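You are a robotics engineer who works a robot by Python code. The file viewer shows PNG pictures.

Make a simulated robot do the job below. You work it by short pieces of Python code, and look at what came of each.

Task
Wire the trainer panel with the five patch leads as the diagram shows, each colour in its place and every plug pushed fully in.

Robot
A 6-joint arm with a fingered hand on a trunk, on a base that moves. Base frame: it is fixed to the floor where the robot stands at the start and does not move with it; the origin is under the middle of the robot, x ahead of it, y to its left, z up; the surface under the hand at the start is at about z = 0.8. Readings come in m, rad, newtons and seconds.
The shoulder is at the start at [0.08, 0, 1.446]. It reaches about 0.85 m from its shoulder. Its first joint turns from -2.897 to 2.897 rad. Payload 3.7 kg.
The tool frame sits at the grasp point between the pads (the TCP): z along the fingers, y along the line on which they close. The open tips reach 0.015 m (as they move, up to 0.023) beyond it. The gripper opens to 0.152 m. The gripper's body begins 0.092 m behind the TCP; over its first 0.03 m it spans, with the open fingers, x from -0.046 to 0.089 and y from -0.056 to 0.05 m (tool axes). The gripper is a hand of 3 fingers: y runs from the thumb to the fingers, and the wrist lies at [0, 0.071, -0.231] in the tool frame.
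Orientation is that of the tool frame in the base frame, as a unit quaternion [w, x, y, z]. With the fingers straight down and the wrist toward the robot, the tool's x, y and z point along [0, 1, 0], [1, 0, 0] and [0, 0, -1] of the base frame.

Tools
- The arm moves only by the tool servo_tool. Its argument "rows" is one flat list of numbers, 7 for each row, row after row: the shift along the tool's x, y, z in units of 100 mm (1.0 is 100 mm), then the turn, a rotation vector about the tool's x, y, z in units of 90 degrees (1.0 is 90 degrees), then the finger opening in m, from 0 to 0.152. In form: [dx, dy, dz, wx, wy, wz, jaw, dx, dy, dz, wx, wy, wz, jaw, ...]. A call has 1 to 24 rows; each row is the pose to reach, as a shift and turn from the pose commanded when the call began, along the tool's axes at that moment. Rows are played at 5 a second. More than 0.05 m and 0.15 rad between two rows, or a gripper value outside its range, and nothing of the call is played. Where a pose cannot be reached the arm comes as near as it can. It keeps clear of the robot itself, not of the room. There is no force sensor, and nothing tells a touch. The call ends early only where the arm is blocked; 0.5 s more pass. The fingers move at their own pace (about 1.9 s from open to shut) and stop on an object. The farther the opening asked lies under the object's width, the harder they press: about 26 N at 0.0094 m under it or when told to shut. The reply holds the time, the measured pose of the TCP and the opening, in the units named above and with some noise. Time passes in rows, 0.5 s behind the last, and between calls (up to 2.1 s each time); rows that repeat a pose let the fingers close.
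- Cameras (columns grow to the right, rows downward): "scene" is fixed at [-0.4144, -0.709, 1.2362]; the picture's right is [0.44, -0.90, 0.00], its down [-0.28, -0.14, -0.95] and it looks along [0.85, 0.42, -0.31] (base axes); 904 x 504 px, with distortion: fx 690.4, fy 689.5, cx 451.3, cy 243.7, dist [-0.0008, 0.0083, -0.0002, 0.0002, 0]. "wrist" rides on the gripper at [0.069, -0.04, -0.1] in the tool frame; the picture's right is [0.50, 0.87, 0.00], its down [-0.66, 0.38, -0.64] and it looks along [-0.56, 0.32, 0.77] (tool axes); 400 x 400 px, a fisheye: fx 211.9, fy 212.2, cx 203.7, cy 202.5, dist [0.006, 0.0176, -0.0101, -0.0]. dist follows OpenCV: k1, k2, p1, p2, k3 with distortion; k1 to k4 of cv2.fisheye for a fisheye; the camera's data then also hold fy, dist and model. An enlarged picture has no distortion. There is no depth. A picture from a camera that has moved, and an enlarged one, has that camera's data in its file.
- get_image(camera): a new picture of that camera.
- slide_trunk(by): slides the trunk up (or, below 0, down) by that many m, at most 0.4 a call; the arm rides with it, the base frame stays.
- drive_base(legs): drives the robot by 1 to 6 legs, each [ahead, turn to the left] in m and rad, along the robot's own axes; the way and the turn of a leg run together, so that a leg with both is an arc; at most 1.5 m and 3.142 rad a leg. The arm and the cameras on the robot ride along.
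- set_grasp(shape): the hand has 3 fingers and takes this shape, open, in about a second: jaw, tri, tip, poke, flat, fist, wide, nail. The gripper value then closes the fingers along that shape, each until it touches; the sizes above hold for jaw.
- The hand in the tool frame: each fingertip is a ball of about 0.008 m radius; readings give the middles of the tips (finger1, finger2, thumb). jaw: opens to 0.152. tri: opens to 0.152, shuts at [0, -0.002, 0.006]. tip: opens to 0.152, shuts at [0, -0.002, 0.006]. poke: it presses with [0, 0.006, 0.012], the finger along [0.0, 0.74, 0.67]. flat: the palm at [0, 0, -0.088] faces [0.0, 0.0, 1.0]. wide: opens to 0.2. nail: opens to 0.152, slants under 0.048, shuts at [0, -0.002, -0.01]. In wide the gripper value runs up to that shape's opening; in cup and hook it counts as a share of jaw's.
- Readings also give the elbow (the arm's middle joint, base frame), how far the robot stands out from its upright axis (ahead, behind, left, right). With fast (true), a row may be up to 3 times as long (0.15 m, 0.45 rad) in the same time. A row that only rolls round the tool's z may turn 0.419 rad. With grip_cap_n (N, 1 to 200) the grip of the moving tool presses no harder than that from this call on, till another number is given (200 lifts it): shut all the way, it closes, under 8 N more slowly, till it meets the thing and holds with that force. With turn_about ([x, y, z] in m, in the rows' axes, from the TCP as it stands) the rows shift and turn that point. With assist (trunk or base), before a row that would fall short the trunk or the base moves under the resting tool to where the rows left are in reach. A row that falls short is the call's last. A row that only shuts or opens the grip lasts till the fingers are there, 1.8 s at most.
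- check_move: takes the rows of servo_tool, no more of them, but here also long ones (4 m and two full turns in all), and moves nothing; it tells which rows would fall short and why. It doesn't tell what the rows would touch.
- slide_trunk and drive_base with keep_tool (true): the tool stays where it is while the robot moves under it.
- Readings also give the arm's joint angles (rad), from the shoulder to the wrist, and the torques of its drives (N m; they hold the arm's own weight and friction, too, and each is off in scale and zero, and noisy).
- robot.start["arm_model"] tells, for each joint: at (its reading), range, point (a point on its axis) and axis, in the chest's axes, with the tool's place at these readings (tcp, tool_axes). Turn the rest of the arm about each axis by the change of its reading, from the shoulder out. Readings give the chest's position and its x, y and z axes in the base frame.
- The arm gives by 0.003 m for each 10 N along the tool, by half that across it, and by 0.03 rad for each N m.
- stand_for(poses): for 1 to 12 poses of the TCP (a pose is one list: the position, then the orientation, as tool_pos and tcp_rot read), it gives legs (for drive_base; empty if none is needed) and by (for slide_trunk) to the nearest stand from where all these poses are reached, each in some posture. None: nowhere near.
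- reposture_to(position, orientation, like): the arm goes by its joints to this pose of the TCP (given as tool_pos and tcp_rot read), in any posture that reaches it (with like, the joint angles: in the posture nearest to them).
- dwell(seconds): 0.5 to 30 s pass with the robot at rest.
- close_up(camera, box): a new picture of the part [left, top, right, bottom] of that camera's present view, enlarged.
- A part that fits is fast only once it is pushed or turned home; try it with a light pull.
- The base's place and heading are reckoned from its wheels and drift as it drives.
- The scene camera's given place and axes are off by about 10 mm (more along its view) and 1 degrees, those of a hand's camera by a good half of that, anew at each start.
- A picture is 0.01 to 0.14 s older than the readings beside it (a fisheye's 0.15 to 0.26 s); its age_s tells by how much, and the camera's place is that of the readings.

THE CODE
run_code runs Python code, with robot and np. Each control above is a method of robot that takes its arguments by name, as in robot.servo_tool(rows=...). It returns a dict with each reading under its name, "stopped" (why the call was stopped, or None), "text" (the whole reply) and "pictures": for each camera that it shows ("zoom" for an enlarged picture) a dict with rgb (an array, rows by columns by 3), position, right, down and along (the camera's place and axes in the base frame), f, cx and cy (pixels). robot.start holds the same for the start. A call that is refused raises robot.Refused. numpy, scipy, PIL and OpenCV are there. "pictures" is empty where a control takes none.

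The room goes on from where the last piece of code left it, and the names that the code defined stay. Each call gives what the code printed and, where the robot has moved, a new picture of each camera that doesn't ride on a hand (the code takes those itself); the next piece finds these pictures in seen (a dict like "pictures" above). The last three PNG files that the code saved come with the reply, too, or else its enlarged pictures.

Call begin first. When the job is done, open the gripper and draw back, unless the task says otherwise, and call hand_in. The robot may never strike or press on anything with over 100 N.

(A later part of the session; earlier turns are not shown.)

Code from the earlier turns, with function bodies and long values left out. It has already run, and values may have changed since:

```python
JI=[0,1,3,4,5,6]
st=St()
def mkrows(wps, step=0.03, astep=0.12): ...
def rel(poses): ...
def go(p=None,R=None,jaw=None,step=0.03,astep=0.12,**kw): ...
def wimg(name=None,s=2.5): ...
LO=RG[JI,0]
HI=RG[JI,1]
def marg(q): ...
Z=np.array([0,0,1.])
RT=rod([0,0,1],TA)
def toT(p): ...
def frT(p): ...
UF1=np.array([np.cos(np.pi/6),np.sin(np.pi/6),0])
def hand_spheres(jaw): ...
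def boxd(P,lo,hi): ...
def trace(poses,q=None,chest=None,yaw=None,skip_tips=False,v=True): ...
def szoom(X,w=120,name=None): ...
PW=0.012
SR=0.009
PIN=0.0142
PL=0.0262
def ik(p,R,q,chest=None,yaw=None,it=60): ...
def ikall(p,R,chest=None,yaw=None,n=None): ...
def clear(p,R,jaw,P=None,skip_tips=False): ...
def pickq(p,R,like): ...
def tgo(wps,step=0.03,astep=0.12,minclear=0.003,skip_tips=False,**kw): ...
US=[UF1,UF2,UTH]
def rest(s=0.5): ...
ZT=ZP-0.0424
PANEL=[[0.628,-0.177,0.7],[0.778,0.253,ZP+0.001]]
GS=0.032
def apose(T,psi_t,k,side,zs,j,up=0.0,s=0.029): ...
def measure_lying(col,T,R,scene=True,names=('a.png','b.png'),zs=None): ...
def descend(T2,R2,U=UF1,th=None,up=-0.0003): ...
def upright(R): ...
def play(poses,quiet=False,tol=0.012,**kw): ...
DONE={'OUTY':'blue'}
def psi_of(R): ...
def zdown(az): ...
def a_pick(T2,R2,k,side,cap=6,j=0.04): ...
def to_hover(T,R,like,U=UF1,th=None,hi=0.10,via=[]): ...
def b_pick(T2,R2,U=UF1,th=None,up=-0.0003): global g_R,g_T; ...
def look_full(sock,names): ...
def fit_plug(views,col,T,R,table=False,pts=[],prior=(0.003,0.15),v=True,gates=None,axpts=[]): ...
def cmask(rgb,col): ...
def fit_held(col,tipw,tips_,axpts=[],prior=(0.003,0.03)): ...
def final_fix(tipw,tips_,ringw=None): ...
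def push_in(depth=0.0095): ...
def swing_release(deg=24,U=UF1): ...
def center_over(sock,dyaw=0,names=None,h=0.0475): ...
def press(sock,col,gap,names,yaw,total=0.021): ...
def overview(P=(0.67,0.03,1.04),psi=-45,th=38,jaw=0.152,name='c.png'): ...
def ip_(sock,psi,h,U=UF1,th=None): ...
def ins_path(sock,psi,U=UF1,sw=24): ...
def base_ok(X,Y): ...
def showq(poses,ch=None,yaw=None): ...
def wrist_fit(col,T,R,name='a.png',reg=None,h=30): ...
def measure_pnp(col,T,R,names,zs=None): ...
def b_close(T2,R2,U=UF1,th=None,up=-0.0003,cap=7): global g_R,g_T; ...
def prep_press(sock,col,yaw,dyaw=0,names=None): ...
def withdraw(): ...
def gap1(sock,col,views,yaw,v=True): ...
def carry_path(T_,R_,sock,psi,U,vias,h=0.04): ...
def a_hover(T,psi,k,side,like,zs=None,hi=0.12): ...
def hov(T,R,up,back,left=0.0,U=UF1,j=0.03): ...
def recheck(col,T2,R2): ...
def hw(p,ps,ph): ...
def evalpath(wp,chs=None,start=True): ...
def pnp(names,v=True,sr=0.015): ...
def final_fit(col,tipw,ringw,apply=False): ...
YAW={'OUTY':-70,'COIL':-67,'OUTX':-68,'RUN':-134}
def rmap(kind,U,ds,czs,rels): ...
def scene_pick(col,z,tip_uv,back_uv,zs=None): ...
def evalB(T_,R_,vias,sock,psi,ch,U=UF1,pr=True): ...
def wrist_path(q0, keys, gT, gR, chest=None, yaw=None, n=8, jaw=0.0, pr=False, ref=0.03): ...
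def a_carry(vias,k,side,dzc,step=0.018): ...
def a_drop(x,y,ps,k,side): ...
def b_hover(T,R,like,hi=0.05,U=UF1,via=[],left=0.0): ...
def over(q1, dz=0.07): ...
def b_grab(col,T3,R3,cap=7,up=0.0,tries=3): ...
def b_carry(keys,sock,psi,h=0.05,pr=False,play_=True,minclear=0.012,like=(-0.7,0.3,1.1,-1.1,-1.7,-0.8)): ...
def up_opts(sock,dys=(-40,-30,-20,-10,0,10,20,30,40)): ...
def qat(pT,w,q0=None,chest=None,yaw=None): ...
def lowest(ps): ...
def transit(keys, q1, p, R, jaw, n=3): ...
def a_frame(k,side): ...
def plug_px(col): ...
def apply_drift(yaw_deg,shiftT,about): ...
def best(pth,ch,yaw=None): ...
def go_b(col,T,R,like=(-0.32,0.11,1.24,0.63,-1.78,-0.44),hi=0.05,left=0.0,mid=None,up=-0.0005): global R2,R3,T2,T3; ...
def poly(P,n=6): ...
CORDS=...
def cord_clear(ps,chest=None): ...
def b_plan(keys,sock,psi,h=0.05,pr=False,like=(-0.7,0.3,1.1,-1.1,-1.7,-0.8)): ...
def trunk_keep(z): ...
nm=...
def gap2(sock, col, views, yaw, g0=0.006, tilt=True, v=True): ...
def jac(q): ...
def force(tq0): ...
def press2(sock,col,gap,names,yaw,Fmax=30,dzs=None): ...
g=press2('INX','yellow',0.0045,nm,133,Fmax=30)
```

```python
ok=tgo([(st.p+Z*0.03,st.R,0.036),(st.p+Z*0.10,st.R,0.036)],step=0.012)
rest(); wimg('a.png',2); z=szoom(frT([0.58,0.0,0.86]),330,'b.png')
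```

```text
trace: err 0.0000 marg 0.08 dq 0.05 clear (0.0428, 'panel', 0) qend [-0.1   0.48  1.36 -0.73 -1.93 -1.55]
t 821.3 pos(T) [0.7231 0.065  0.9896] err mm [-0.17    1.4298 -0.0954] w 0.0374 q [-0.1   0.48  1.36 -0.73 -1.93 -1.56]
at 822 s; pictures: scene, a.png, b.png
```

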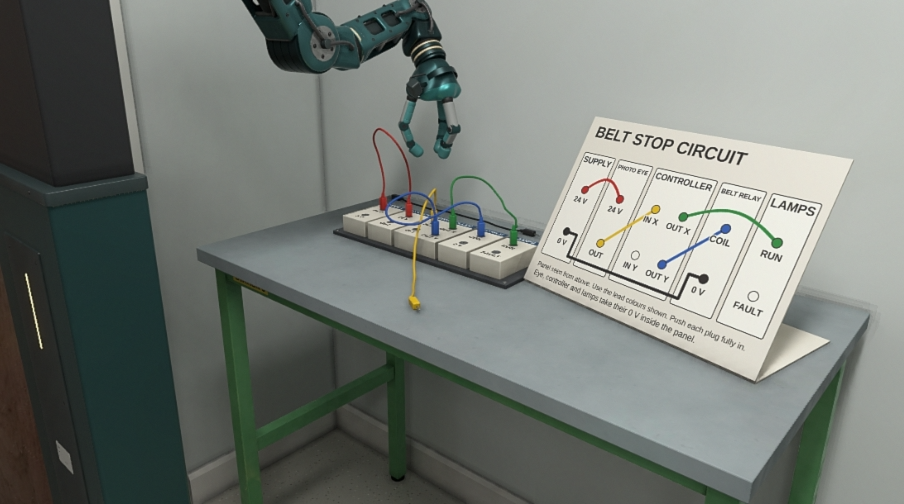

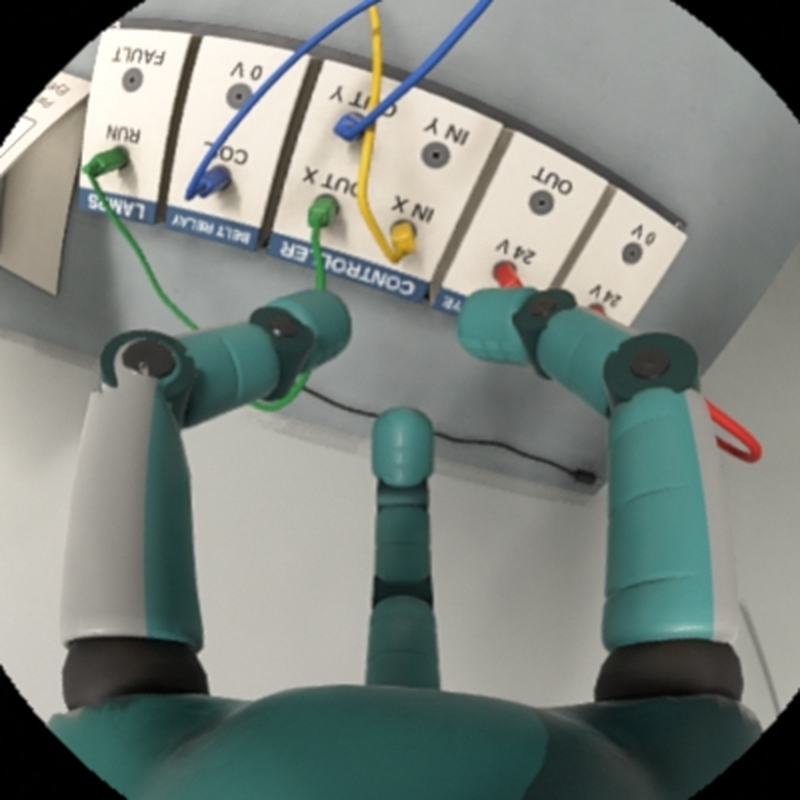

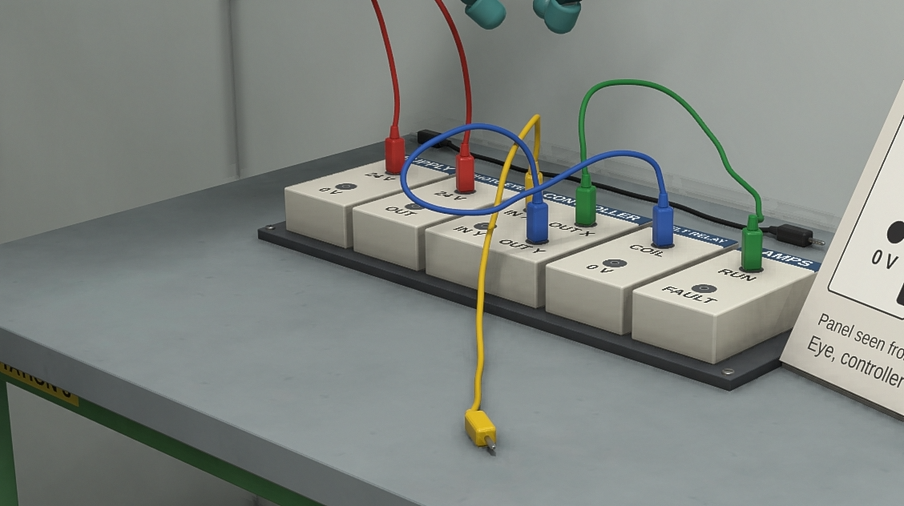

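```python
Ty,Ry=scene_pick('yellow',z,(493,452),(474,414))
psy=psi_of(Ry)
for k in range(3):
    for side in (1,-1):
        p,R,j=apose(Ty,psy,k,side,ZT,0.045,0.02)
        S=ikall(p,R); print(k,side,[(np.round(s,2).tolist(),round(marg(s),2)) for s in S], clear(p,R,j))
print({k:np.round([toT(c) for c in v[::6]],2).tolist() for k,v in CORDS.items()})
```

```text
[ 0.4678 -0.1413  0.8055] -124.36879196556315
fit n [142] rms mm 0.40 tip(T) [ 0.4716 -0.1372  0.8055] psi_t -121.2 a(T) [-0.5177 -0.8555  0.    ]
0 1 [([0.94, 0.14, 1.28, 0.43, -1.97, 0.7], np.float64(0.03))] (0.022, 'table', 0)
0 -1 [([0.57, -0.13, 1.59, -0.64, -1.13, -1.95], np.float64(0.88))] (0.022, 'table', 0)
1 1 [([0.57, 0.05, 1.39, -0.62, -1.77, -1.1], np.float64(0.24))] (0.022, 'table', 0)
1 -1 [([1.03, -0.03, 1.49, 0.7, -1.46, 1.52], np.float64(0.54))] (0.022, 'table', 0)
2 1 [([0.87, -0.22, 1.67, -2.84, 0.8, -0.48], np.float64(0.03)), ([0.87, -0.22, 1.67, 0.3, -0.8, 2.66], np.float64(0.34))] (0.022, 'table', 0)
2 -1 [] (0.022, 'table', 0)
{'red': [[0.72, 0.13, 0.84], [0.72, 0.13, 0.88], [0.74, 0.14, 0.96], [0.74, 0.17, 1.02], [0.73, 0.21, 1.03], [0.72, 0.22, 0.99], [0.72, 0.2, 0.88]], 'blue': [[0.67, 0.02, 0.84], [0.67, 0.02, 0.88], [0.65, 0.02, 0.92], [0.61, 0.04, 0.93], [0.56, 0.04, 0.91], [0.55, 0.03, 0.89], [0.59, 0.0, 0.88], [0.65, -0.03, 0.91], [0.7, -0.05, 0.92], [0.72, -0.05, 0.88]], 'green': [[0.72, 0.02, 0.84], [0.72, 0.02, 0.88], [0.74, 0.03, 0.94], [0.79, 0.03, 0.96], [0.81, -0.03, 0.94], [0.78, -0.1, 0.89]]}
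at 822 s; pictures: b.png
```

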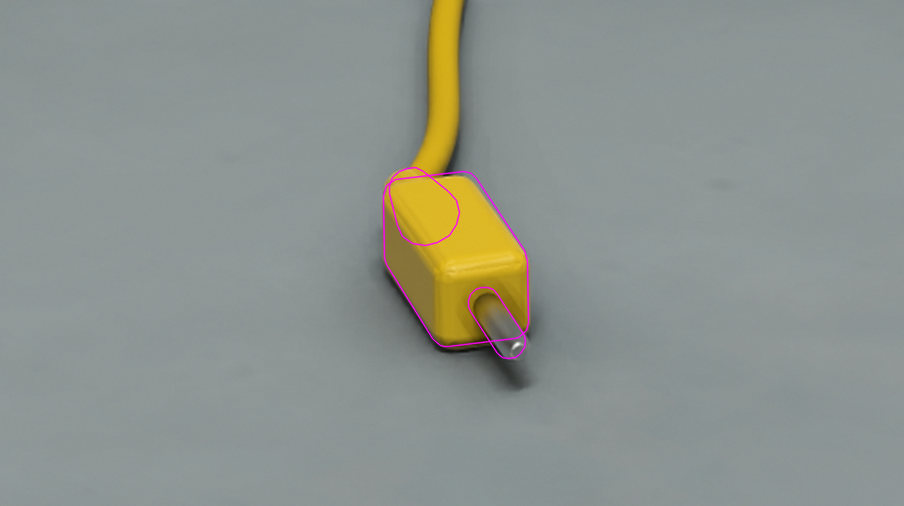

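```python
for k,side in ((0,-1),(1,1)):
    for ps_ in (70,85,100):
        p,R,j=apose(frT([0.535,0.315,0]),ps_,k,side,ZT,0.0,0.0)
        print(k,side,ps_,[(np.round(s,2).tolist(),round(float(marg(s)),2)) for s in ikall(p,R)])
k,side=0,-1
aT,aR=a_frame(k,side)
p,R,j=apose(Ty,psy,k,side,ZT,0.0,0.03); q0=pickq(p,R,(0.57,-0.13,1.59,-0.64,-1.13,-1.95))
out,Q=wrist_path(q0,[((0.485,-0.06,0.84),(-0.6,-1.6,-1.3)),((0.475,0.04,0.84),(-0.35,-1.85,-0.5)),((0.48,0.14,0.84),(0.15,-1.9,0.2)),((0.51,0.23,0.84),(0.5,-1.7,0.9))],aT,aR,pr=True)
```

```text
0 -1 70 [([-0.49, -0.02, 1.39, 0.71, -1.23, 1.67], 0.78)]
0 -1 85 [([-0.46, 0.05, 1.31, 0.71, -1.4, 1.44], 0.6)]
0 -1 100 [([-0.45, 0.13, 1.21, 0.67, -1.55, 1.23], 0.45)]
1 1 70 []
1 1 85 [([-0.59, -0.11, 1.48, -2.78, 0.75, -0.57], 0.08), ([-0.59, -0.11, 1.48, 0.36, -0.75, 2.57], 0.43)]
1 1 100 [([-0.52, -0.06, 1.43, -2.57, 0.9, -0.97], 0.06), ([-0.52, -0.06, 1.43, 0.57, -0.9, 2.17], 0.83)]
   [ 0.49 -0.1   0.84] err 0.000 [ 0.56 -0.15  1.66 -0.62 -1.3  -1.77] a [-0.7  -0.71 -0.07] n [-0.06 -0.04  1.  ] (0.033, 'table', 12)
   [ 0.49 -0.08  0.84] err 0.000 [ 0.52 -0.16  1.68 -0.61 -1.43 -1.55] a [-0.83 -0.54 -0.11] n [-0.1  -0.04  0.99] (0.0341, 'table', 12)
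   [ 0.49 -0.06  0.84] err 0.000 [ 0.47 -0.17  1.69 -0.6  -1.57 -1.34] a [-0.92 -0.37 -0.13] n [-0.13 -0.03  0.99] (0.0354, 'table', 12)
   [ 0.49 -0.06  0.84] err 0.000 [ 0.45 -0.17  1.7  -0.6  -1.6  -1.3 ] a [-0.93 -0.34 -0.13] n [-0.13 -0.02  0.99] (0.0357, 'table', 12)
   [ 0.48 -0.04  0.84] err 0.000 [ 0.41 -0.22  1.75 -0.54 -1.66 -1.12] a [-0.96 -0.21 -0.19] n [-0.19 -0.01  0.98] (0.0352, 'table', 12)
   [ 0.48 -0.01  0.84] err 0.000 [ 0.32 -0.27  1.79 -0.48 -1.72 -0.9 ] a [-0.97 -0.07 -0.24] n [-0.24  0.    0.97] (0.0347, 'table', 12)
   [0.48 0.02 0.84] err 0.000 [ 0.2  -0.3   1.82 -0.41 -1.79 -0.68] a [-0.96  0.04 -0.26] n [-0.26  0.02  0.96] (0.0344, 'table', 12)
   [0.48 0.04 0.84] err 0.000 [ 0.08 -0.32  1.83 -0.35 -1.85 -0.5 ] a [-0.96  0.1  -0.27] n [-0.27  0.04  0.96] (0.0343, 'table', 12)
   [0.48 0.05 0.84] err 0.000 [ 0.07 -0.33  1.83 -0.32 -1.85 -0.46] a [-0.95  0.13 -0.28] n [-0.28  0.03  0.96] (0.0341, 'table', 12)
   [0.48 0.08 0.84] err 0.000 [ 0.   -0.34  1.85 -0.17 -1.87 -0.25] a [-0.91  0.27 -0.3 ] n [-0.31  0.    0.95] (0.0333, 'table', 12)
   [0.48 0.1  0.84] err 0.000 [-0.07 -0.34  1.85 -0.03 -1.88 -0.05] a [-0.87  0.41 -0.28] n [-0.32 -0.02  0.95] (0.0328, 'table', 12)
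   [0.48 0.13 0.84] err 0.000 [-0.14 -0.32  1.83  0.12 -1.9   0.16] a [-0.81  0.54 -0.23] n [-0.3  -0.05  0.95] (0.0329, 'table', 12)
   [0.48 0.14 0.84] err 0.000 [-0.16 -0.31  1.83  0.15 -1.9   0.2 ] a [-0.8   0.56 -0.21] n [-0.29 -0.05  0.95] (0.033, 'table', 12)
   [0.49 0.16 0.84] err 0.000 [-0.23 -0.3   1.81  0.23 -1.85  0.36] a [-0.75  0.63 -0.21] n [-0.31 -0.05  0.95] (0.0328, 'table', 12)
   [0.5  0.19 0.84] err 0.000 [-0.31 -0.26  1.78  0.34 -1.79  0.57] a [-0.66  0.73 -0.18] n [-0.31 -0.05  0.95] (0.0328, 'table', 12)
   [0.5  0.21 0.84] err 0.000 [-0.37 -0.22  1.74  0.44 -1.74  0.78] a [-0.55  0.83 -0.12] n [-0.28 -0.05  0.96] (0.0333, 'table', 12)
   [0.51 0.23 0.84] err 0.000 [-0.4  -0.18  1.71  0.5  -1.7   0.9 ] a [-0.46  0.88 -0.08] n [-0.26 -0.05  0.97] (0.0338, 'table', 12)
at 822 s; pictures: none, as the robot has not moved
```

```python
p,R,j=apose(Ty,psy,k,side,ZT,0.045,0.05); q1=pickq(p,R,(0.57,-0.13,1.59,-0.64,-1.13,-1.95))
ps=transit([((0.63,0.0,1.01),0.25),((0.52,-0.09,0.97),0.7)],q1,p,R,0.04)
if ps:
    cord_clear(ps)
    chk=ps[::2]+[ps[-1]]+[apose(Ty,psy,k,side,ZT,0.045,0.0)]+out[::5]+[out[-1]]
    print(len(chk)); print(robot.check_move(rows=rel(chk[:24]))['text'])
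```

```text
trace: err 0.0002 marg 0.10 dq 0.14 clear (0.052, 'table', 12) qend [ 0.57 -0.15  1.72 -0.62 -1.22 -2.02]
rows 20 lowest points [[0.69, 0.07, 0.98], [0.67, 0.06, 0.98], [0.64, 0.04, 0.98], [0.61, 0.02, 0.99], [0.57, -0.01, 0.98], [0.54, -0.04, 0.96], [0.5, -0.07, 0.95], [0.49, -0.08, 0.92], [0.48, -0.09, 0.88], [0.49, -0.14, 0.85]]
   red (0.067, 'row', 0, 'sphere', 6, [0.74, 0.14, 0.96])
   blue (0.06, 'row', 4, 'sphere', 0, [0.63, 0.03, 0.93])
   green (0.046, 'row', 0, 'sphere', 12, [0.74, 0.03, 0.94])
27
every row is in reach
fingertips at the last pose, as now bent (base frame): [[0.529, 0.04, 0.849], [0.51, -0.001, 0.844], [0.487, 0.036, 0.835]]
at 822 s; pictures: scene
```

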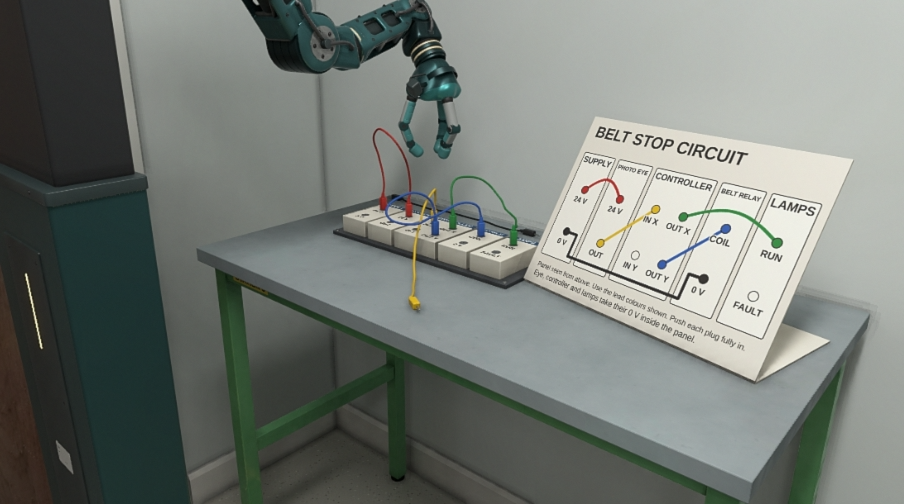

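```python
if ps and play(ps) and tgo([apose(Ty,psy,k,side,ZT,0.045,0.02)],step=0.015):
    T2,R2=measure_lying('yellow',Ty,Ry)
```

```text
t 826.0 pos(T) [ 0.4896 -0.1148  0.8639] err mm [-0.5197 -0.1418 -1.5954] w 0.0408 q [ 0.58 -0.15  1.72 -0.61 -1.21 -2.02]
trace: err 0.0000 marg 0.82 dq 0.05 clear (0.022, 'table', 0) qend [ 0.57 -0.13  1.59 -0.64 -1.13 -1.95]
t 827.0 pos(T) [ 0.4912 -0.1143  0.8343] err mm [ 1.1803 -0.1297 -1.1954] w 0.0459 q [ 0.58 -0.13  1.59 -0.64 -1.12 -1.95]
fit n [141] rms mm 0.38 tip(T) [ 0.4717 -0.1374  0.8055] psi_t -120.8 a(T) [-0.5123 -0.8588  0.    ]
hand off right/up mm [ 0.7153 -1.0554] n 134 rms 0.30
hand true-minus-read (T) mm [ 1.2438  0.2127 -1.5746] left over [ 0.2516 -0.2686  0.    ]
fit n [149] rms mm 0.31 tip(T) [ 0.4705 -0.1375  0.8071] psi_t -120.1 a(T) [-0.5009 -0.8655  0.    ]
axis z in command terms 0.8079
at 828 s; pictures: scene, b.png, a.png
```

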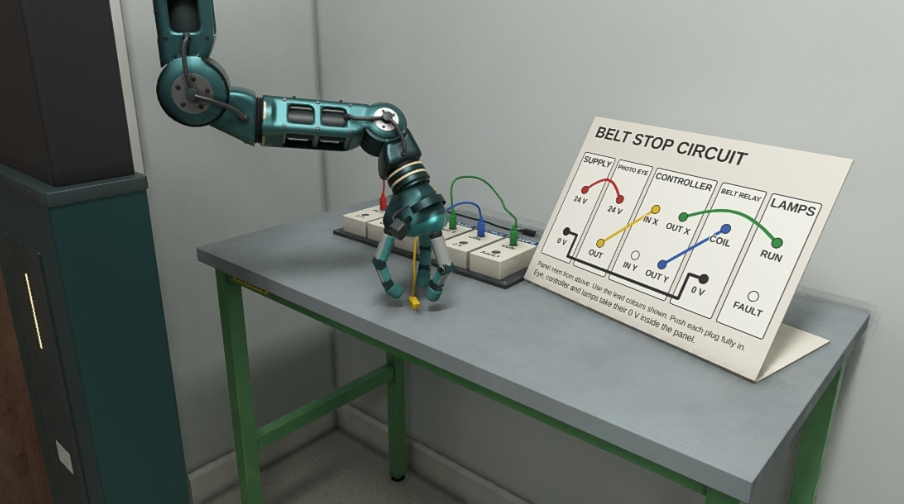

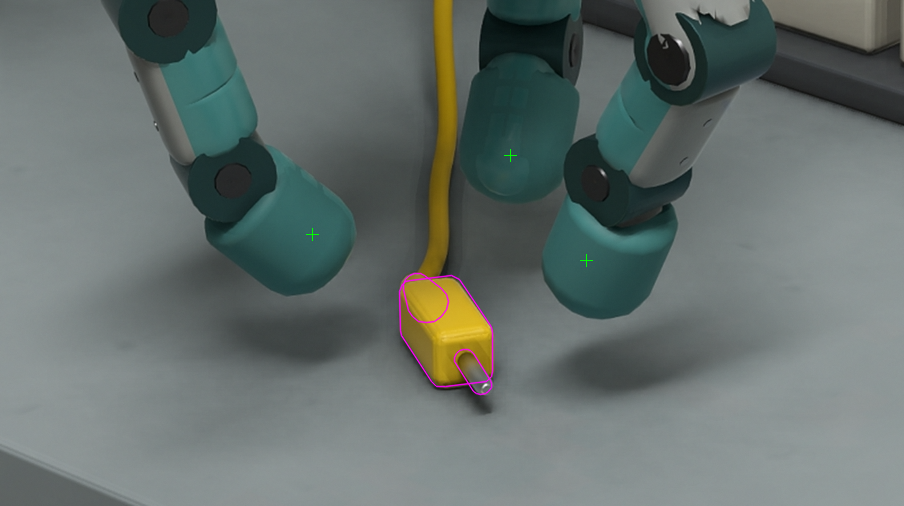

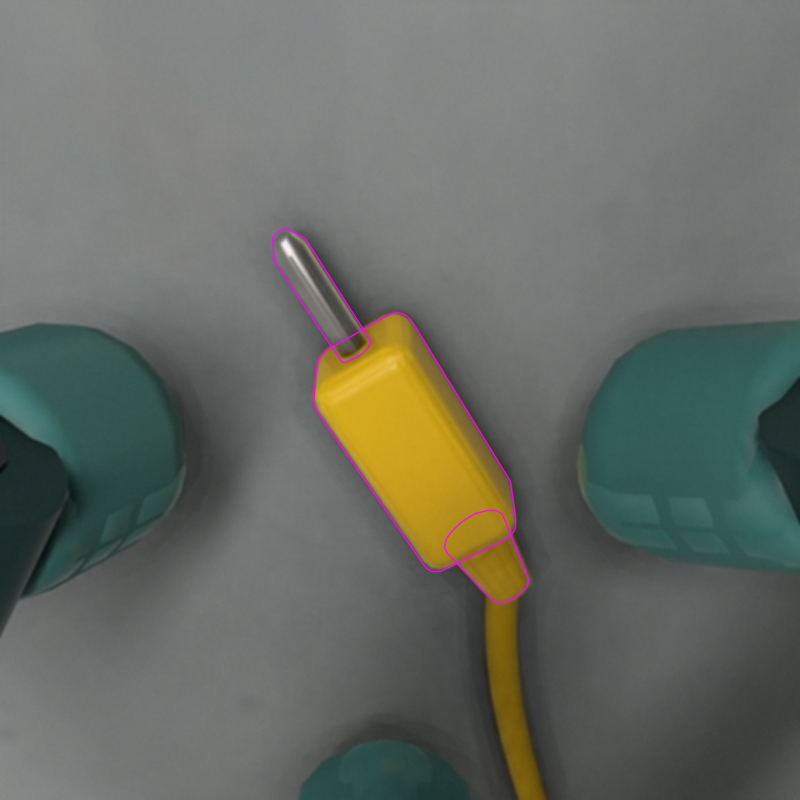

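```python
dzc=a_pick(T2,R2,k,side); rest()
q0=ik(st.p,st.R,st.q[JI])[0]
out,Q=wrist_path(q0,[((0.485,-0.06,0.835),(-0.6,-1.6,-1.3)),((0.475,0.04,0.835),(-0.35,-1.85,-0.5)),((0.485,0.14,0.835),(0.15,-1.9,0.2)),((0.52,0.235,0.835),(0.55,-1.65,0.95))],aT,aR)
trace(out); cord_clear(out); print(len(out)); print(robot.check_move(rows=rel(out[::3]+[out[-1]]))['text'])
wimg('a.png',2); szoom(st.p,110,'b.png')
```

```text
w 0.0112 [ 16.1   9.    5.9 -11.4   6.5   5.9  -0.3 -10.3   5.5]
w 0.0112 [ 16.1   9.    5.9 -10.7   6.9   4.6  -0.3 -10.3   5.5]
trace: err 0.0002 marg 0.11 dq 0.04 clear (0.0278, 'table', 12) qend [-0.37 -0.15  1.65  0.55 -1.65  0.95]
   red (0.17, 'row', 69, 'sphere', 21, [0.73, 0.21, 1.03])
   blue (0.052, 'row', 35, 'sphere', 9, [0.55, 0.03, 0.89])
   green (0.197, 'row', 0, 'sphere', 9, [0.72, -0.13, 0.88])
70
Traceback (most recent call last):
  File "code208", line 4, in <module>
    trace(out); cord_clear(out); print(len(out)); print(robot.check_move(rows=rel(out[::3]+[out[-1]]))['text'])
                                                        ~~~~~~~~~~~~~~~~^^^^^^^^^^^^^^^^^^^^^^^^^^^^^^
Refused: rows must be a list of 7 to 168 entries
at 832 s; pictures: scene
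```

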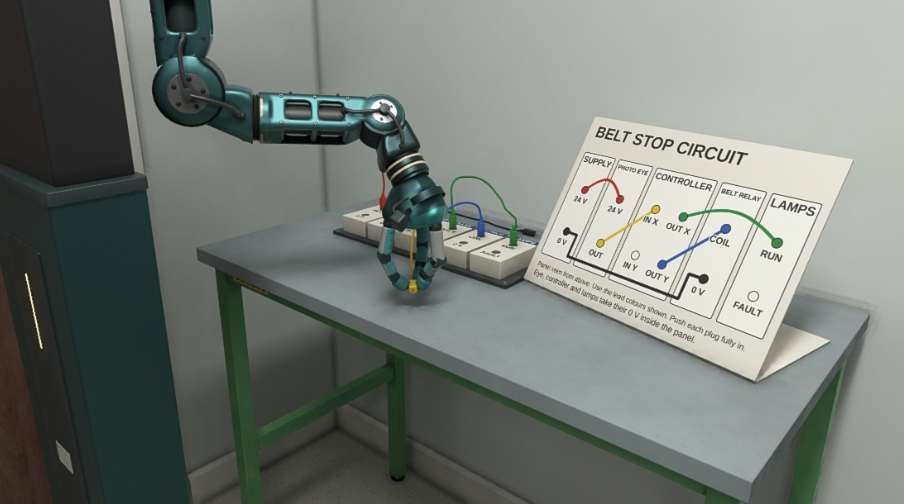

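```python
print(robot.check_move(rows=rel(out[::4]+[out[-1]]))['text'])
wimg('a.png',2); szoom(st.p,110,'b.png')
```

```text
every row is in reach
fingertips at the last pose, as now bent (base frame): [[0.575, 0.086, 0.842], [0.553, 0.072, 0.838], [0.551, 0.092, 0.837]]
at 832 s; pictures: scene, a.png, b.png
```

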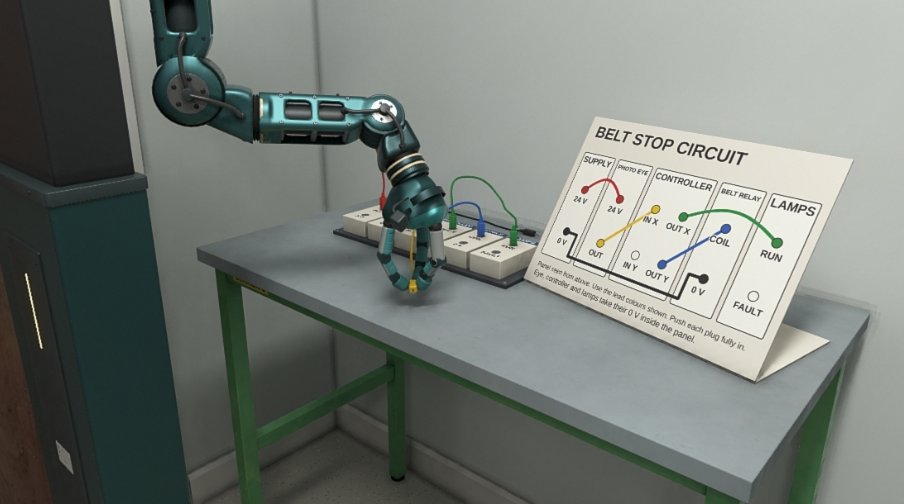

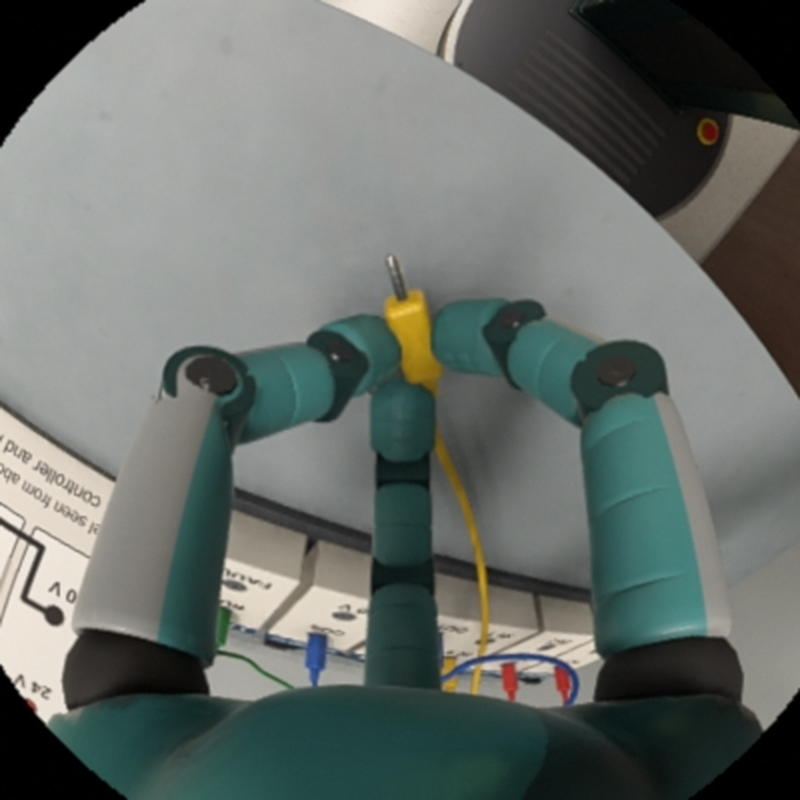

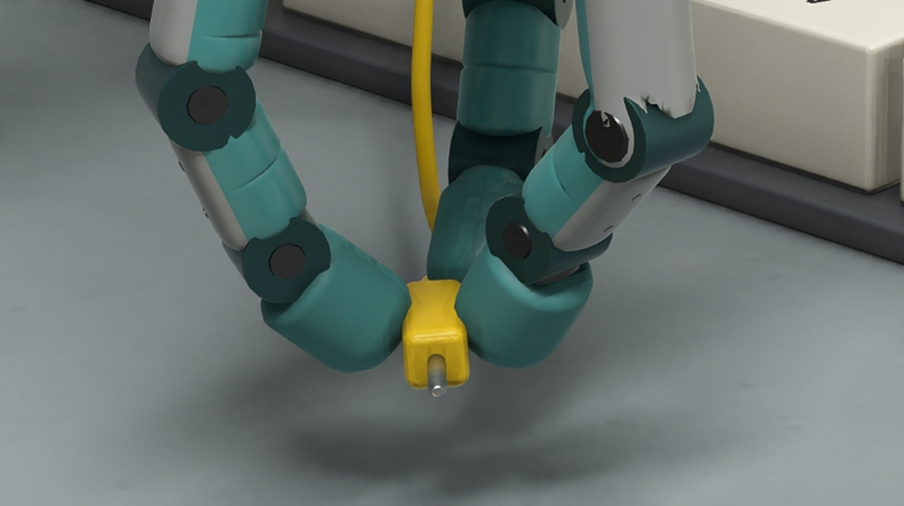

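```python
ok=play(out[:48]); print(st.tips.ravel()*1000); szoom(frT([0.58,0.08,0.86]),330,'a.png')
if ok and st.r['width']>0.008:
    ok=play(out[48:]); print(st.tips.ravel()*1000); szoom(frT([0.58,0.15,0.86]),330,'b.png'); rest(); wimg('c.png',2)
```

```text
t 842.3 pos(T) [0.477  0.1205 0.8429] err mm [-0.1064  1.6312 -0.6775] w 0.0113 q [-0.11 -0.3   1.81  0.06 -1.89  0.07]
[ 16.1   9.    5.9 -10.8   6.6   5.1  -0.3 -10.3   5.5]
t 847.4 pos(T) [0.5133 0.2338 0.844 ] err mm [-0.387   0.0098  0.3281] w 0.0113 q [-0.37 -0.16  1.66  0.55 -1.65  0.95]
[ 16.1   9.    5.9 -10.8   6.6   5.1  -0.3 -10.3   5.5]
at 848 s; pictures: scene, a.png, b.png, c.png
```

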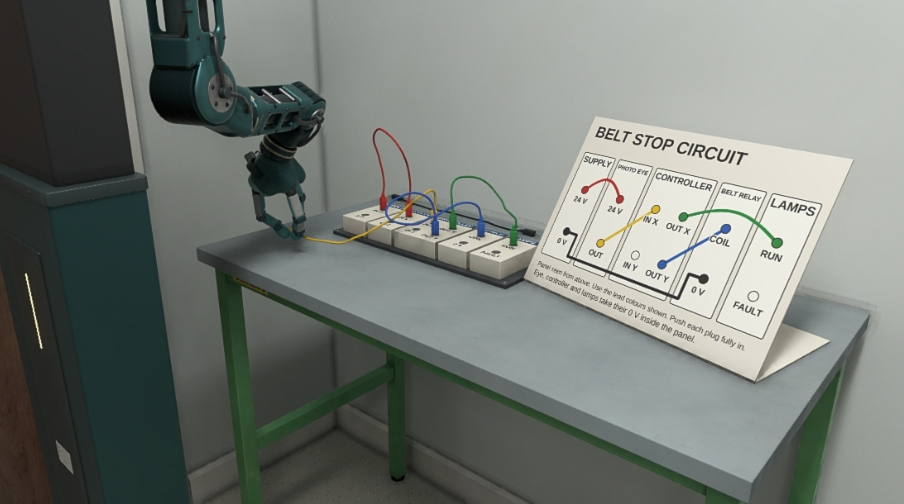

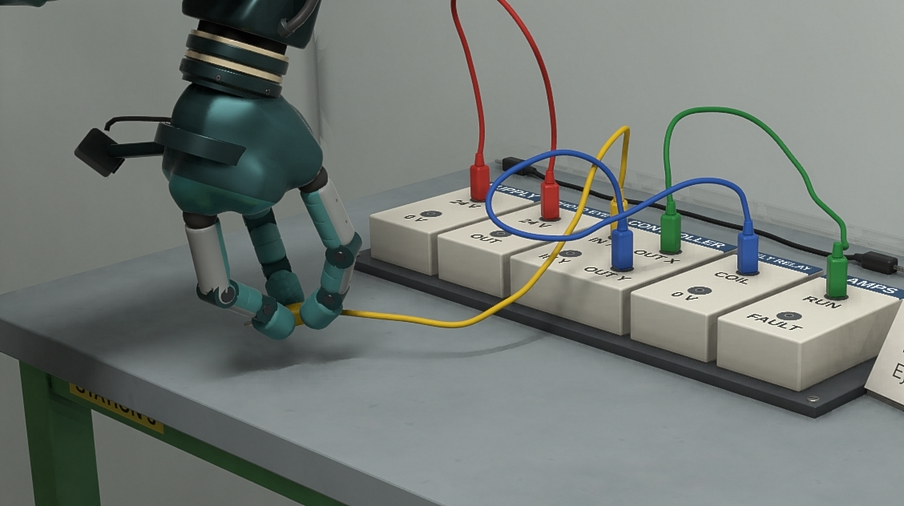

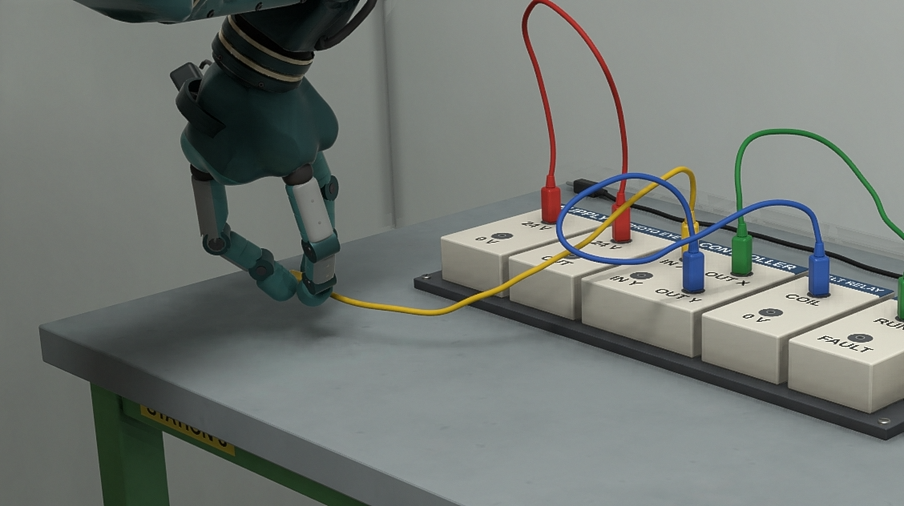

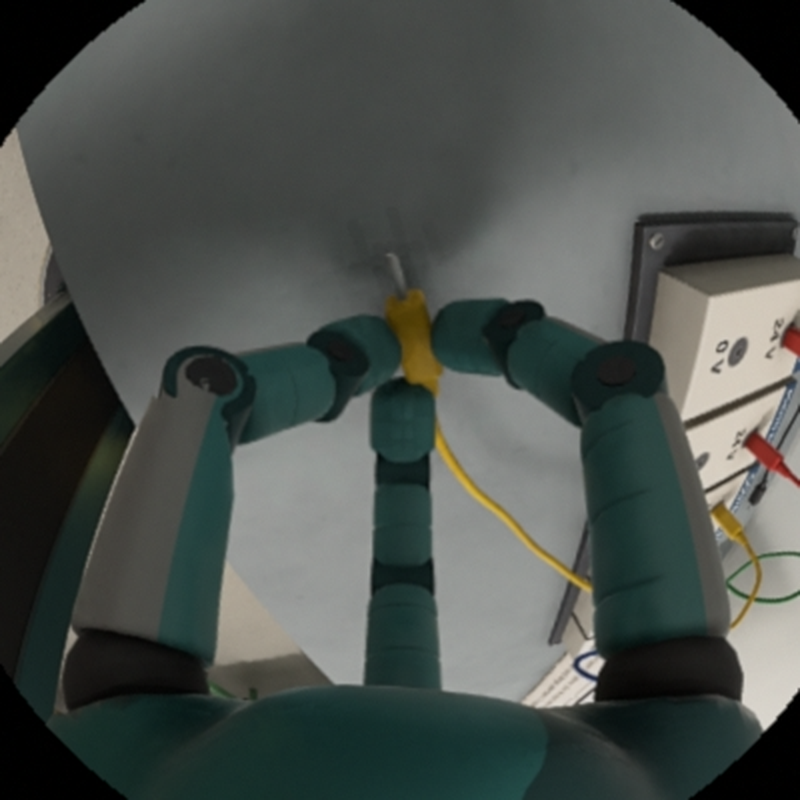

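```python
if a_carry([(0.535,0.305,96,0.02),(0.535,0.31,94,0.012)],k,side,dzc):
    ok=a_drop(0.535,0.31,94,k,side)
    wimg('a.png',2); z=szoom(frT([0.535,0.28,0.81]),110,'b.png')
```

```text
trace: err 0.0000 marg 0.36 dq 0.09 clear (0.0474, 'table', 2) qend [-0.44  0.07  1.34  0.69 -1.56  1.34]
t 849.5 pos(T) [0.5313 0.2805 0.8287] err mm [-1.737   0.2276 -1.1798] w 0.0113 q [-0.44  0.07  1.35  0.69 -1.56  1.34]
hand off right/up mm [-1.1819 -1.3144] n 53 rms 0.27
dz 1.3
trace: err 0.0001 marg 0.46 dq 0.03 clear (0.0353, 'table', 2) qend [-0.44  0.09  1.27  0.69 -1.52  1.31]
t 850.8 pos(T) [0.5337 0.282  0.8177] err mm [ 0.9579  0.9469 -0.0492] w 0.0113 q [-0.44  0.08  1.28  0.69 -1.52  1.31]
t 853.9 pos(T) [0.5337 0.2821 0.8592] err mm [0.9572 1.0469 1.4508] w 0.0598 q [-0.44  0.05  1.48  0.69 -1.65  1.41]
at 854 s; pictures: scene, a.png, b.png
```

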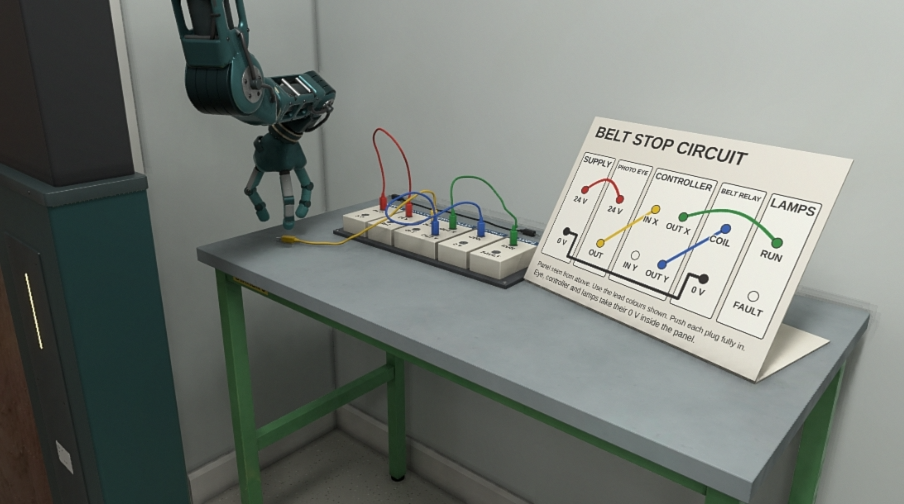

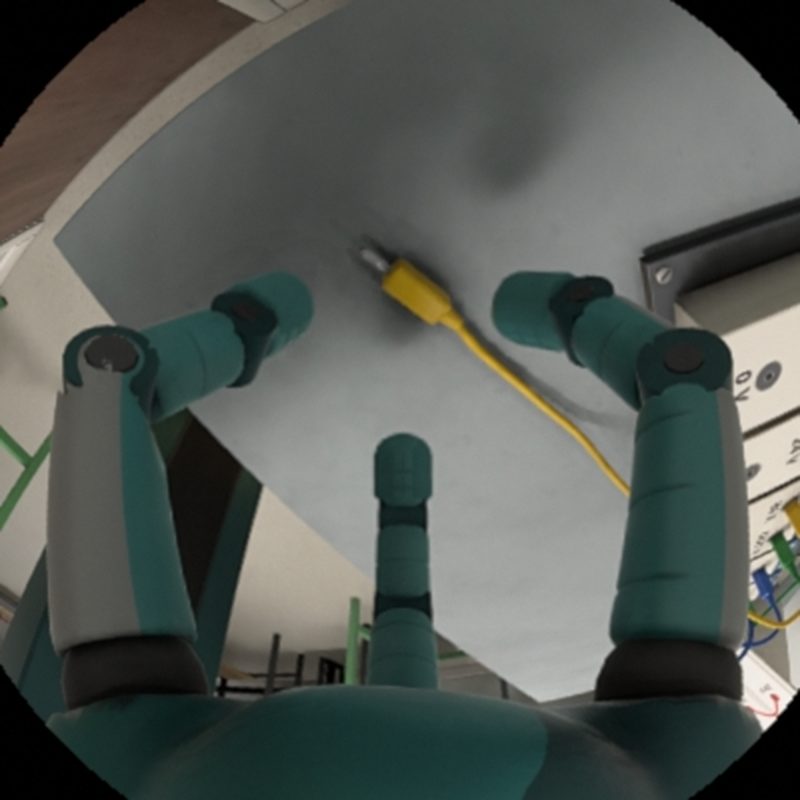

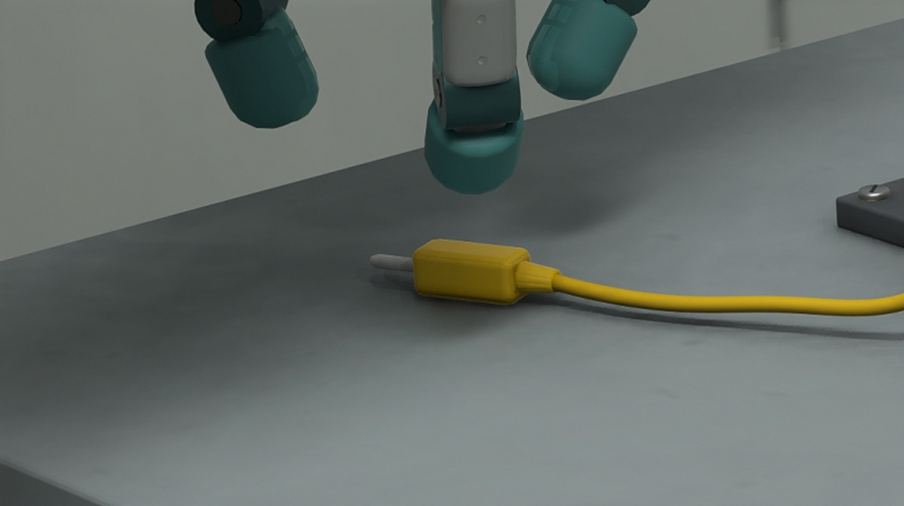

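```python
Ty,Ry=scene_pick('yellow',z,(371,261),(556,281)); Ty,Ry=wrist_fit('yellow',Ty,Ry)
for up,back in ((0.04,0.022),(0,0)):
    p,Rh,j=hov(Ty,Ry,up,back); print([(np.round(s,2).tolist(),round(float(marg(s)),2)) for s in ikall(p,Rh)],clear(p,Rh,j))
print(LO,HI)
```

```text
[0.5272 0.3054 0.8055] 115.04007879634183
fit n [122] rms mm 0.54 tip(T) [0.5288 0.307  0.8055] psi_t 112.6 a(T) [-0.3842  0.9233  0.    ]
fit n [272] rms mm 0.29 tip(T) [0.5283 0.3069 0.8055] psi_t 114.3 a(T) [-0.4109  0.9117  0.    ]
[([-0.13, 0.39, 0.75, 0.23, -1.87, -1.12], 0.14)] (0.0275, 'panel', 9)
[] (0.0017, 'table', 6)
[-2.8623 -1.1519  0.0349 -2.8623 -2.0071 -3.002 ] [2.8623 2.1642 2.5656 2.8623 0.9599 3.002 ]
at 854 s; pictures: b.png, a.png
```

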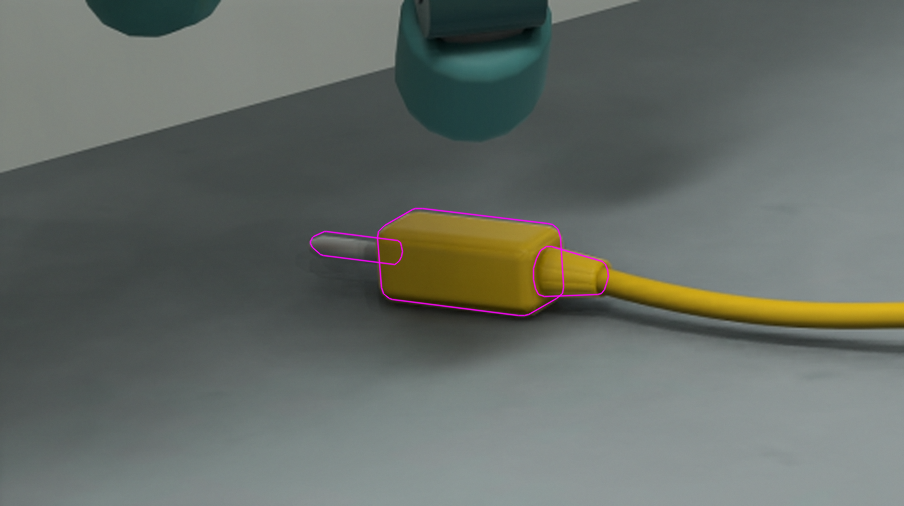

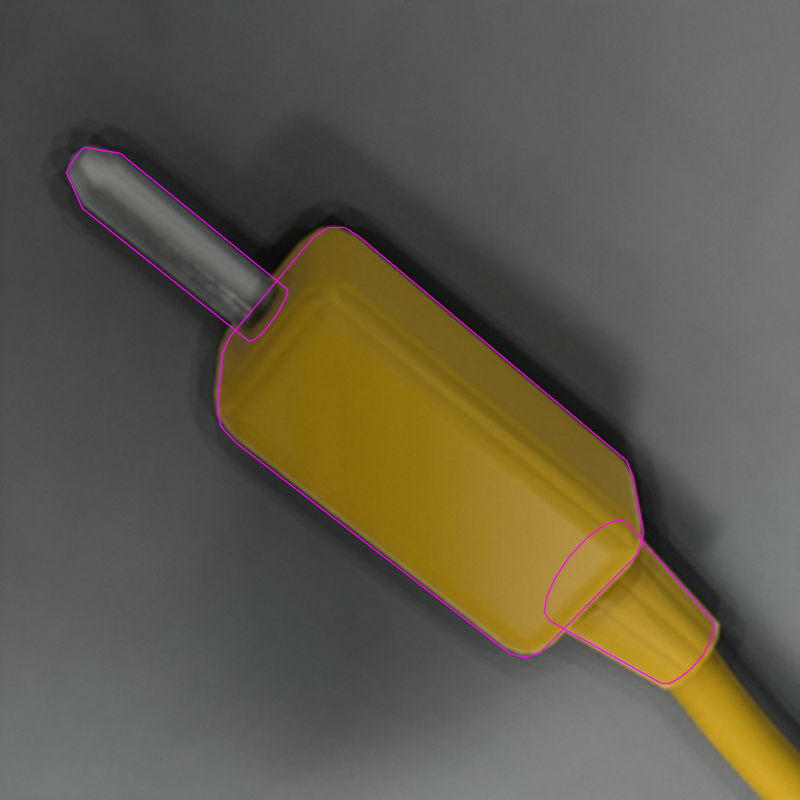

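```python
for cz in (1.47,1.45,1.43,1.41,1.39,1.36):
    ch=st.chest.copy(); ch[2]=cz; r=[]
    for up,back in ((0.04,0.022),(0,0)):
        p,Rh,j=hov(Ty,Ry,up,back); r.append([(np.round(s,2).tolist(),round(float(marg(s)),2)) for s in ikall(p,Rh,ch)])
    print(cz,r)
p,Rh,j=hov(Ty,Ry,0,0); C,r=hand_spheres(j); W=(C@Rh.T+p)@RT; print(np.round(np.c_[W,r,boxd(W,*PANEL)-r],3))
```

```text
1.47 [[([-0.13, 0.38, 0.79, 0.24, -1.89, -1.12], 0.11)], []]
1.45 [[([-0.13, 0.34, 0.95, 0.25, -2.01, -1.09], 0.0)], [([-0.19, 0.42, 0.63, 0.27, -1.76, -1.1], 0.24)]]
1.43 [[], [([-0.19, 0.35, 0.83, 0.28, -1.9, -1.06], 0.11)]]
1.41 [[], [([-0.19, 0.31, 0.99, 0.29, -2.01, -1.03], 0.0)]]
1.39 [[], []]
1.36 [[], []]
[[0.533 0.297 0.836 0.008 0.097]
 [0.535 0.293 0.856 0.009 0.093]
 [0.539 0.283 0.869 0.009 0.088]
 [0.543 0.273 0.881 0.011 0.084]
 [0.552 0.254 0.894 0.011 0.081]
 [0.561 0.235 0.908 0.014 0.079]
 [0.56  0.286 0.809 0.008 0.068]
 [0.577 0.275 0.814 0.009 0.047]
 [0.585 0.264 0.823 0.009 0.036]
 [0.593 0.253 0.831 0.011 0.024]
 [0.598 0.235 0.848 0.011 0.019]
 [0.604 0.217 0.864 0.014 0.018]
 [0.523 0.27  0.809 0.008 0.098]
 [0.52  0.25  0.814 0.009 0.099]
 [0.523 0.236 0.823 0.009 0.096]
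 [0.526 0.223 0.831 0.011 0.091]
 [0.536 0.206 0.848 0.011 0.081]
 [0.546 0.19  0.864 0.014 0.071]
 [0.581 0.19  0.899 0.048 0.025]
 [0.498 0.197 0.92  0.022 0.13 ]
 [0.615 0.169 0.941 0.042 0.057]
 [0.662 0.159 0.992 0.055 0.094]]
at 854 s; pictures: none, as the robot has not moved
```

```python
trunk_keep(1.457); go(st.p+Z*0.02,jaw=0.03,quiet=True)
for up,back in ((0.035,0.022),(0.022,0.025),(0,0)):
    p,Rh,j=hov(Ty,Ry,up,back); print([(np.round(s,2).tolist(),round(float(marg(s)),2)) for s in ikall(p,Rh)])
p,Rh,j=hov(Ty,Ry,0.035,0.022); q1=pickq(p,Rh,(-0.13,0.36,0.88,0.25,-1.95,-1.1))
ps=transit([((toT(st.p)+toT(p))/2+[-0.01,0.005,0.025],0.5)],q1,p,Rh,0.03)
if ps: cord_clear(ps+[hov(Ty,Ry,0,0)])
```

```text
base(T) [0.2118 0.0955 0.    ] yaw_t -0.7 chest z 1.4572 tcp(T) [0.5342 0.2818 0.8595] stopped None
[([-0.13, 0.36, 0.85, 0.24, -1.94, -1.11], 0.07)]
[([-0.13, 0.4, 0.73, 0.23, -1.86, -1.13], 0.15)]
[([-0.19, 0.46, 0.51, 0.26, -1.69, -1.12], 0.31)]
trace: err 0.0002 marg 0.07 dq 0.14 clear (0.0237, 'panel', 9) qend [-0.13  0.36  0.85  0.24 -1.94 -1.11]
rows 28 lowest points [[0.53, 0.26, 0.86], [0.53, 0.26, 0.86], [0.51, 0.29, 0.87], [0.51, 0.28, 0.87], [0.51, 0.28, 0.87], [0.52, 0.27, 0.86], [0.52, 0.26, 0.85], [0.53, 0.26, 0.84], [0.53, 0.25, 0.83], [0.57, 0.27, 0.84]]
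   red (0.016, 'row', 27, 'sphere', 21, [0.74, 0.16, 1.01])
   blue (0.079, 'row', 26, 'sphere', 20, [0.61, 0.04, 0.93])
   green (0.101, 'row', 27, 'sphere', 21, [0.74, 0.03, 0.94])
at 856 s; pictures: scene
```

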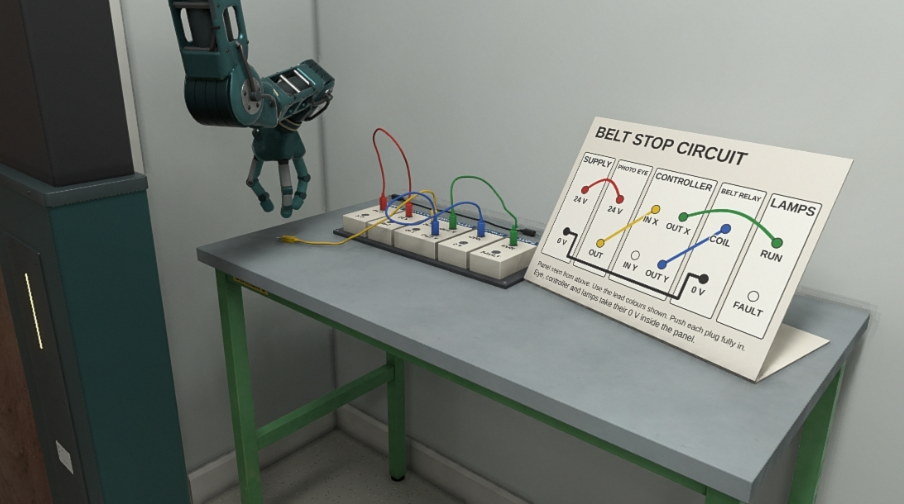

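```python
if ps and play(ps) and tgo([hov(Ty,Ry,0.022,0.025)],step=0.015):
    T2,R2=measure_lying('yellow',Ty,Ry,names=('c.png','d.png'))
    if descend(T2,R2,up=-0.0005): T3,R3=recheck('yellow',T2,R2)
```

```text
t 862.7 pos(T) [0.5491 0.2602 0.8565] err mm [-0.236   0.5182 -0.4515] w 0.0291 q [-0.13  0.36  0.86  0.24 -1.94 -1.11]
trace: err 0.0001 marg 0.15 dq 0.13 clear (0.016, 'panel', 9) qend [-0.13  0.4   0.73  0.23 -1.86 -1.13]
t 863.4 pos(T) [0.552  0.2571 0.8446] err mm [ 1.229  -0.3039  0.6485] w 0.0291 q [-0.12  0.4   0.73  0.23 -1.85 -1.14]
fit n [104] rms mm 0.48 tip(T) [0.529  0.3074 0.8055] psi_t 112.6 a(T) [-0.3842  0.9232  0.    ]
hand off right/up mm [-0.737   0.2195] n 93 rms 0.28
hand true-minus-read (T) mm [-0.3365  0.7917  0.0938] left over [0.0143 0.0024 0.    ]
fit n [183] rms mm 0.17 tip(T) [0.5289 0.3064 0.8054] psi_t 113.5 a(T) [-0.3993  0.9168  0.    ]
axis z in command terms 0.8053
trace: err 0.0001 marg 0.16 dq 0.08 clear (0.0131, 'table', 8) qend [-0.18  0.45  0.52  0.27 -1.69 -1.11]
t 865.7 pos(T) [0.5398 0.2765 0.8214] err mm [-0.6938 -2.1089  0.9393] w 0.0253 q [-0.18  0.45  0.54  0.26 -1.7  -1.12]
plug moved (along,left) mm 0.5682160027421881 -1.3417086200417268 deg 0.7096808706243536
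   meas-cmd [-0.5938 -2.1082  0.7393] tips [ 17.7  10.9   5.5 -18.2  10.7   6.6   0.3 -21.    6.1] tq [0.06, 8.98, -0.65, 2.48, 0.26, -0.27, -0.05]
at 866 s; pictures: scene, c.png, a.png, b.png
```

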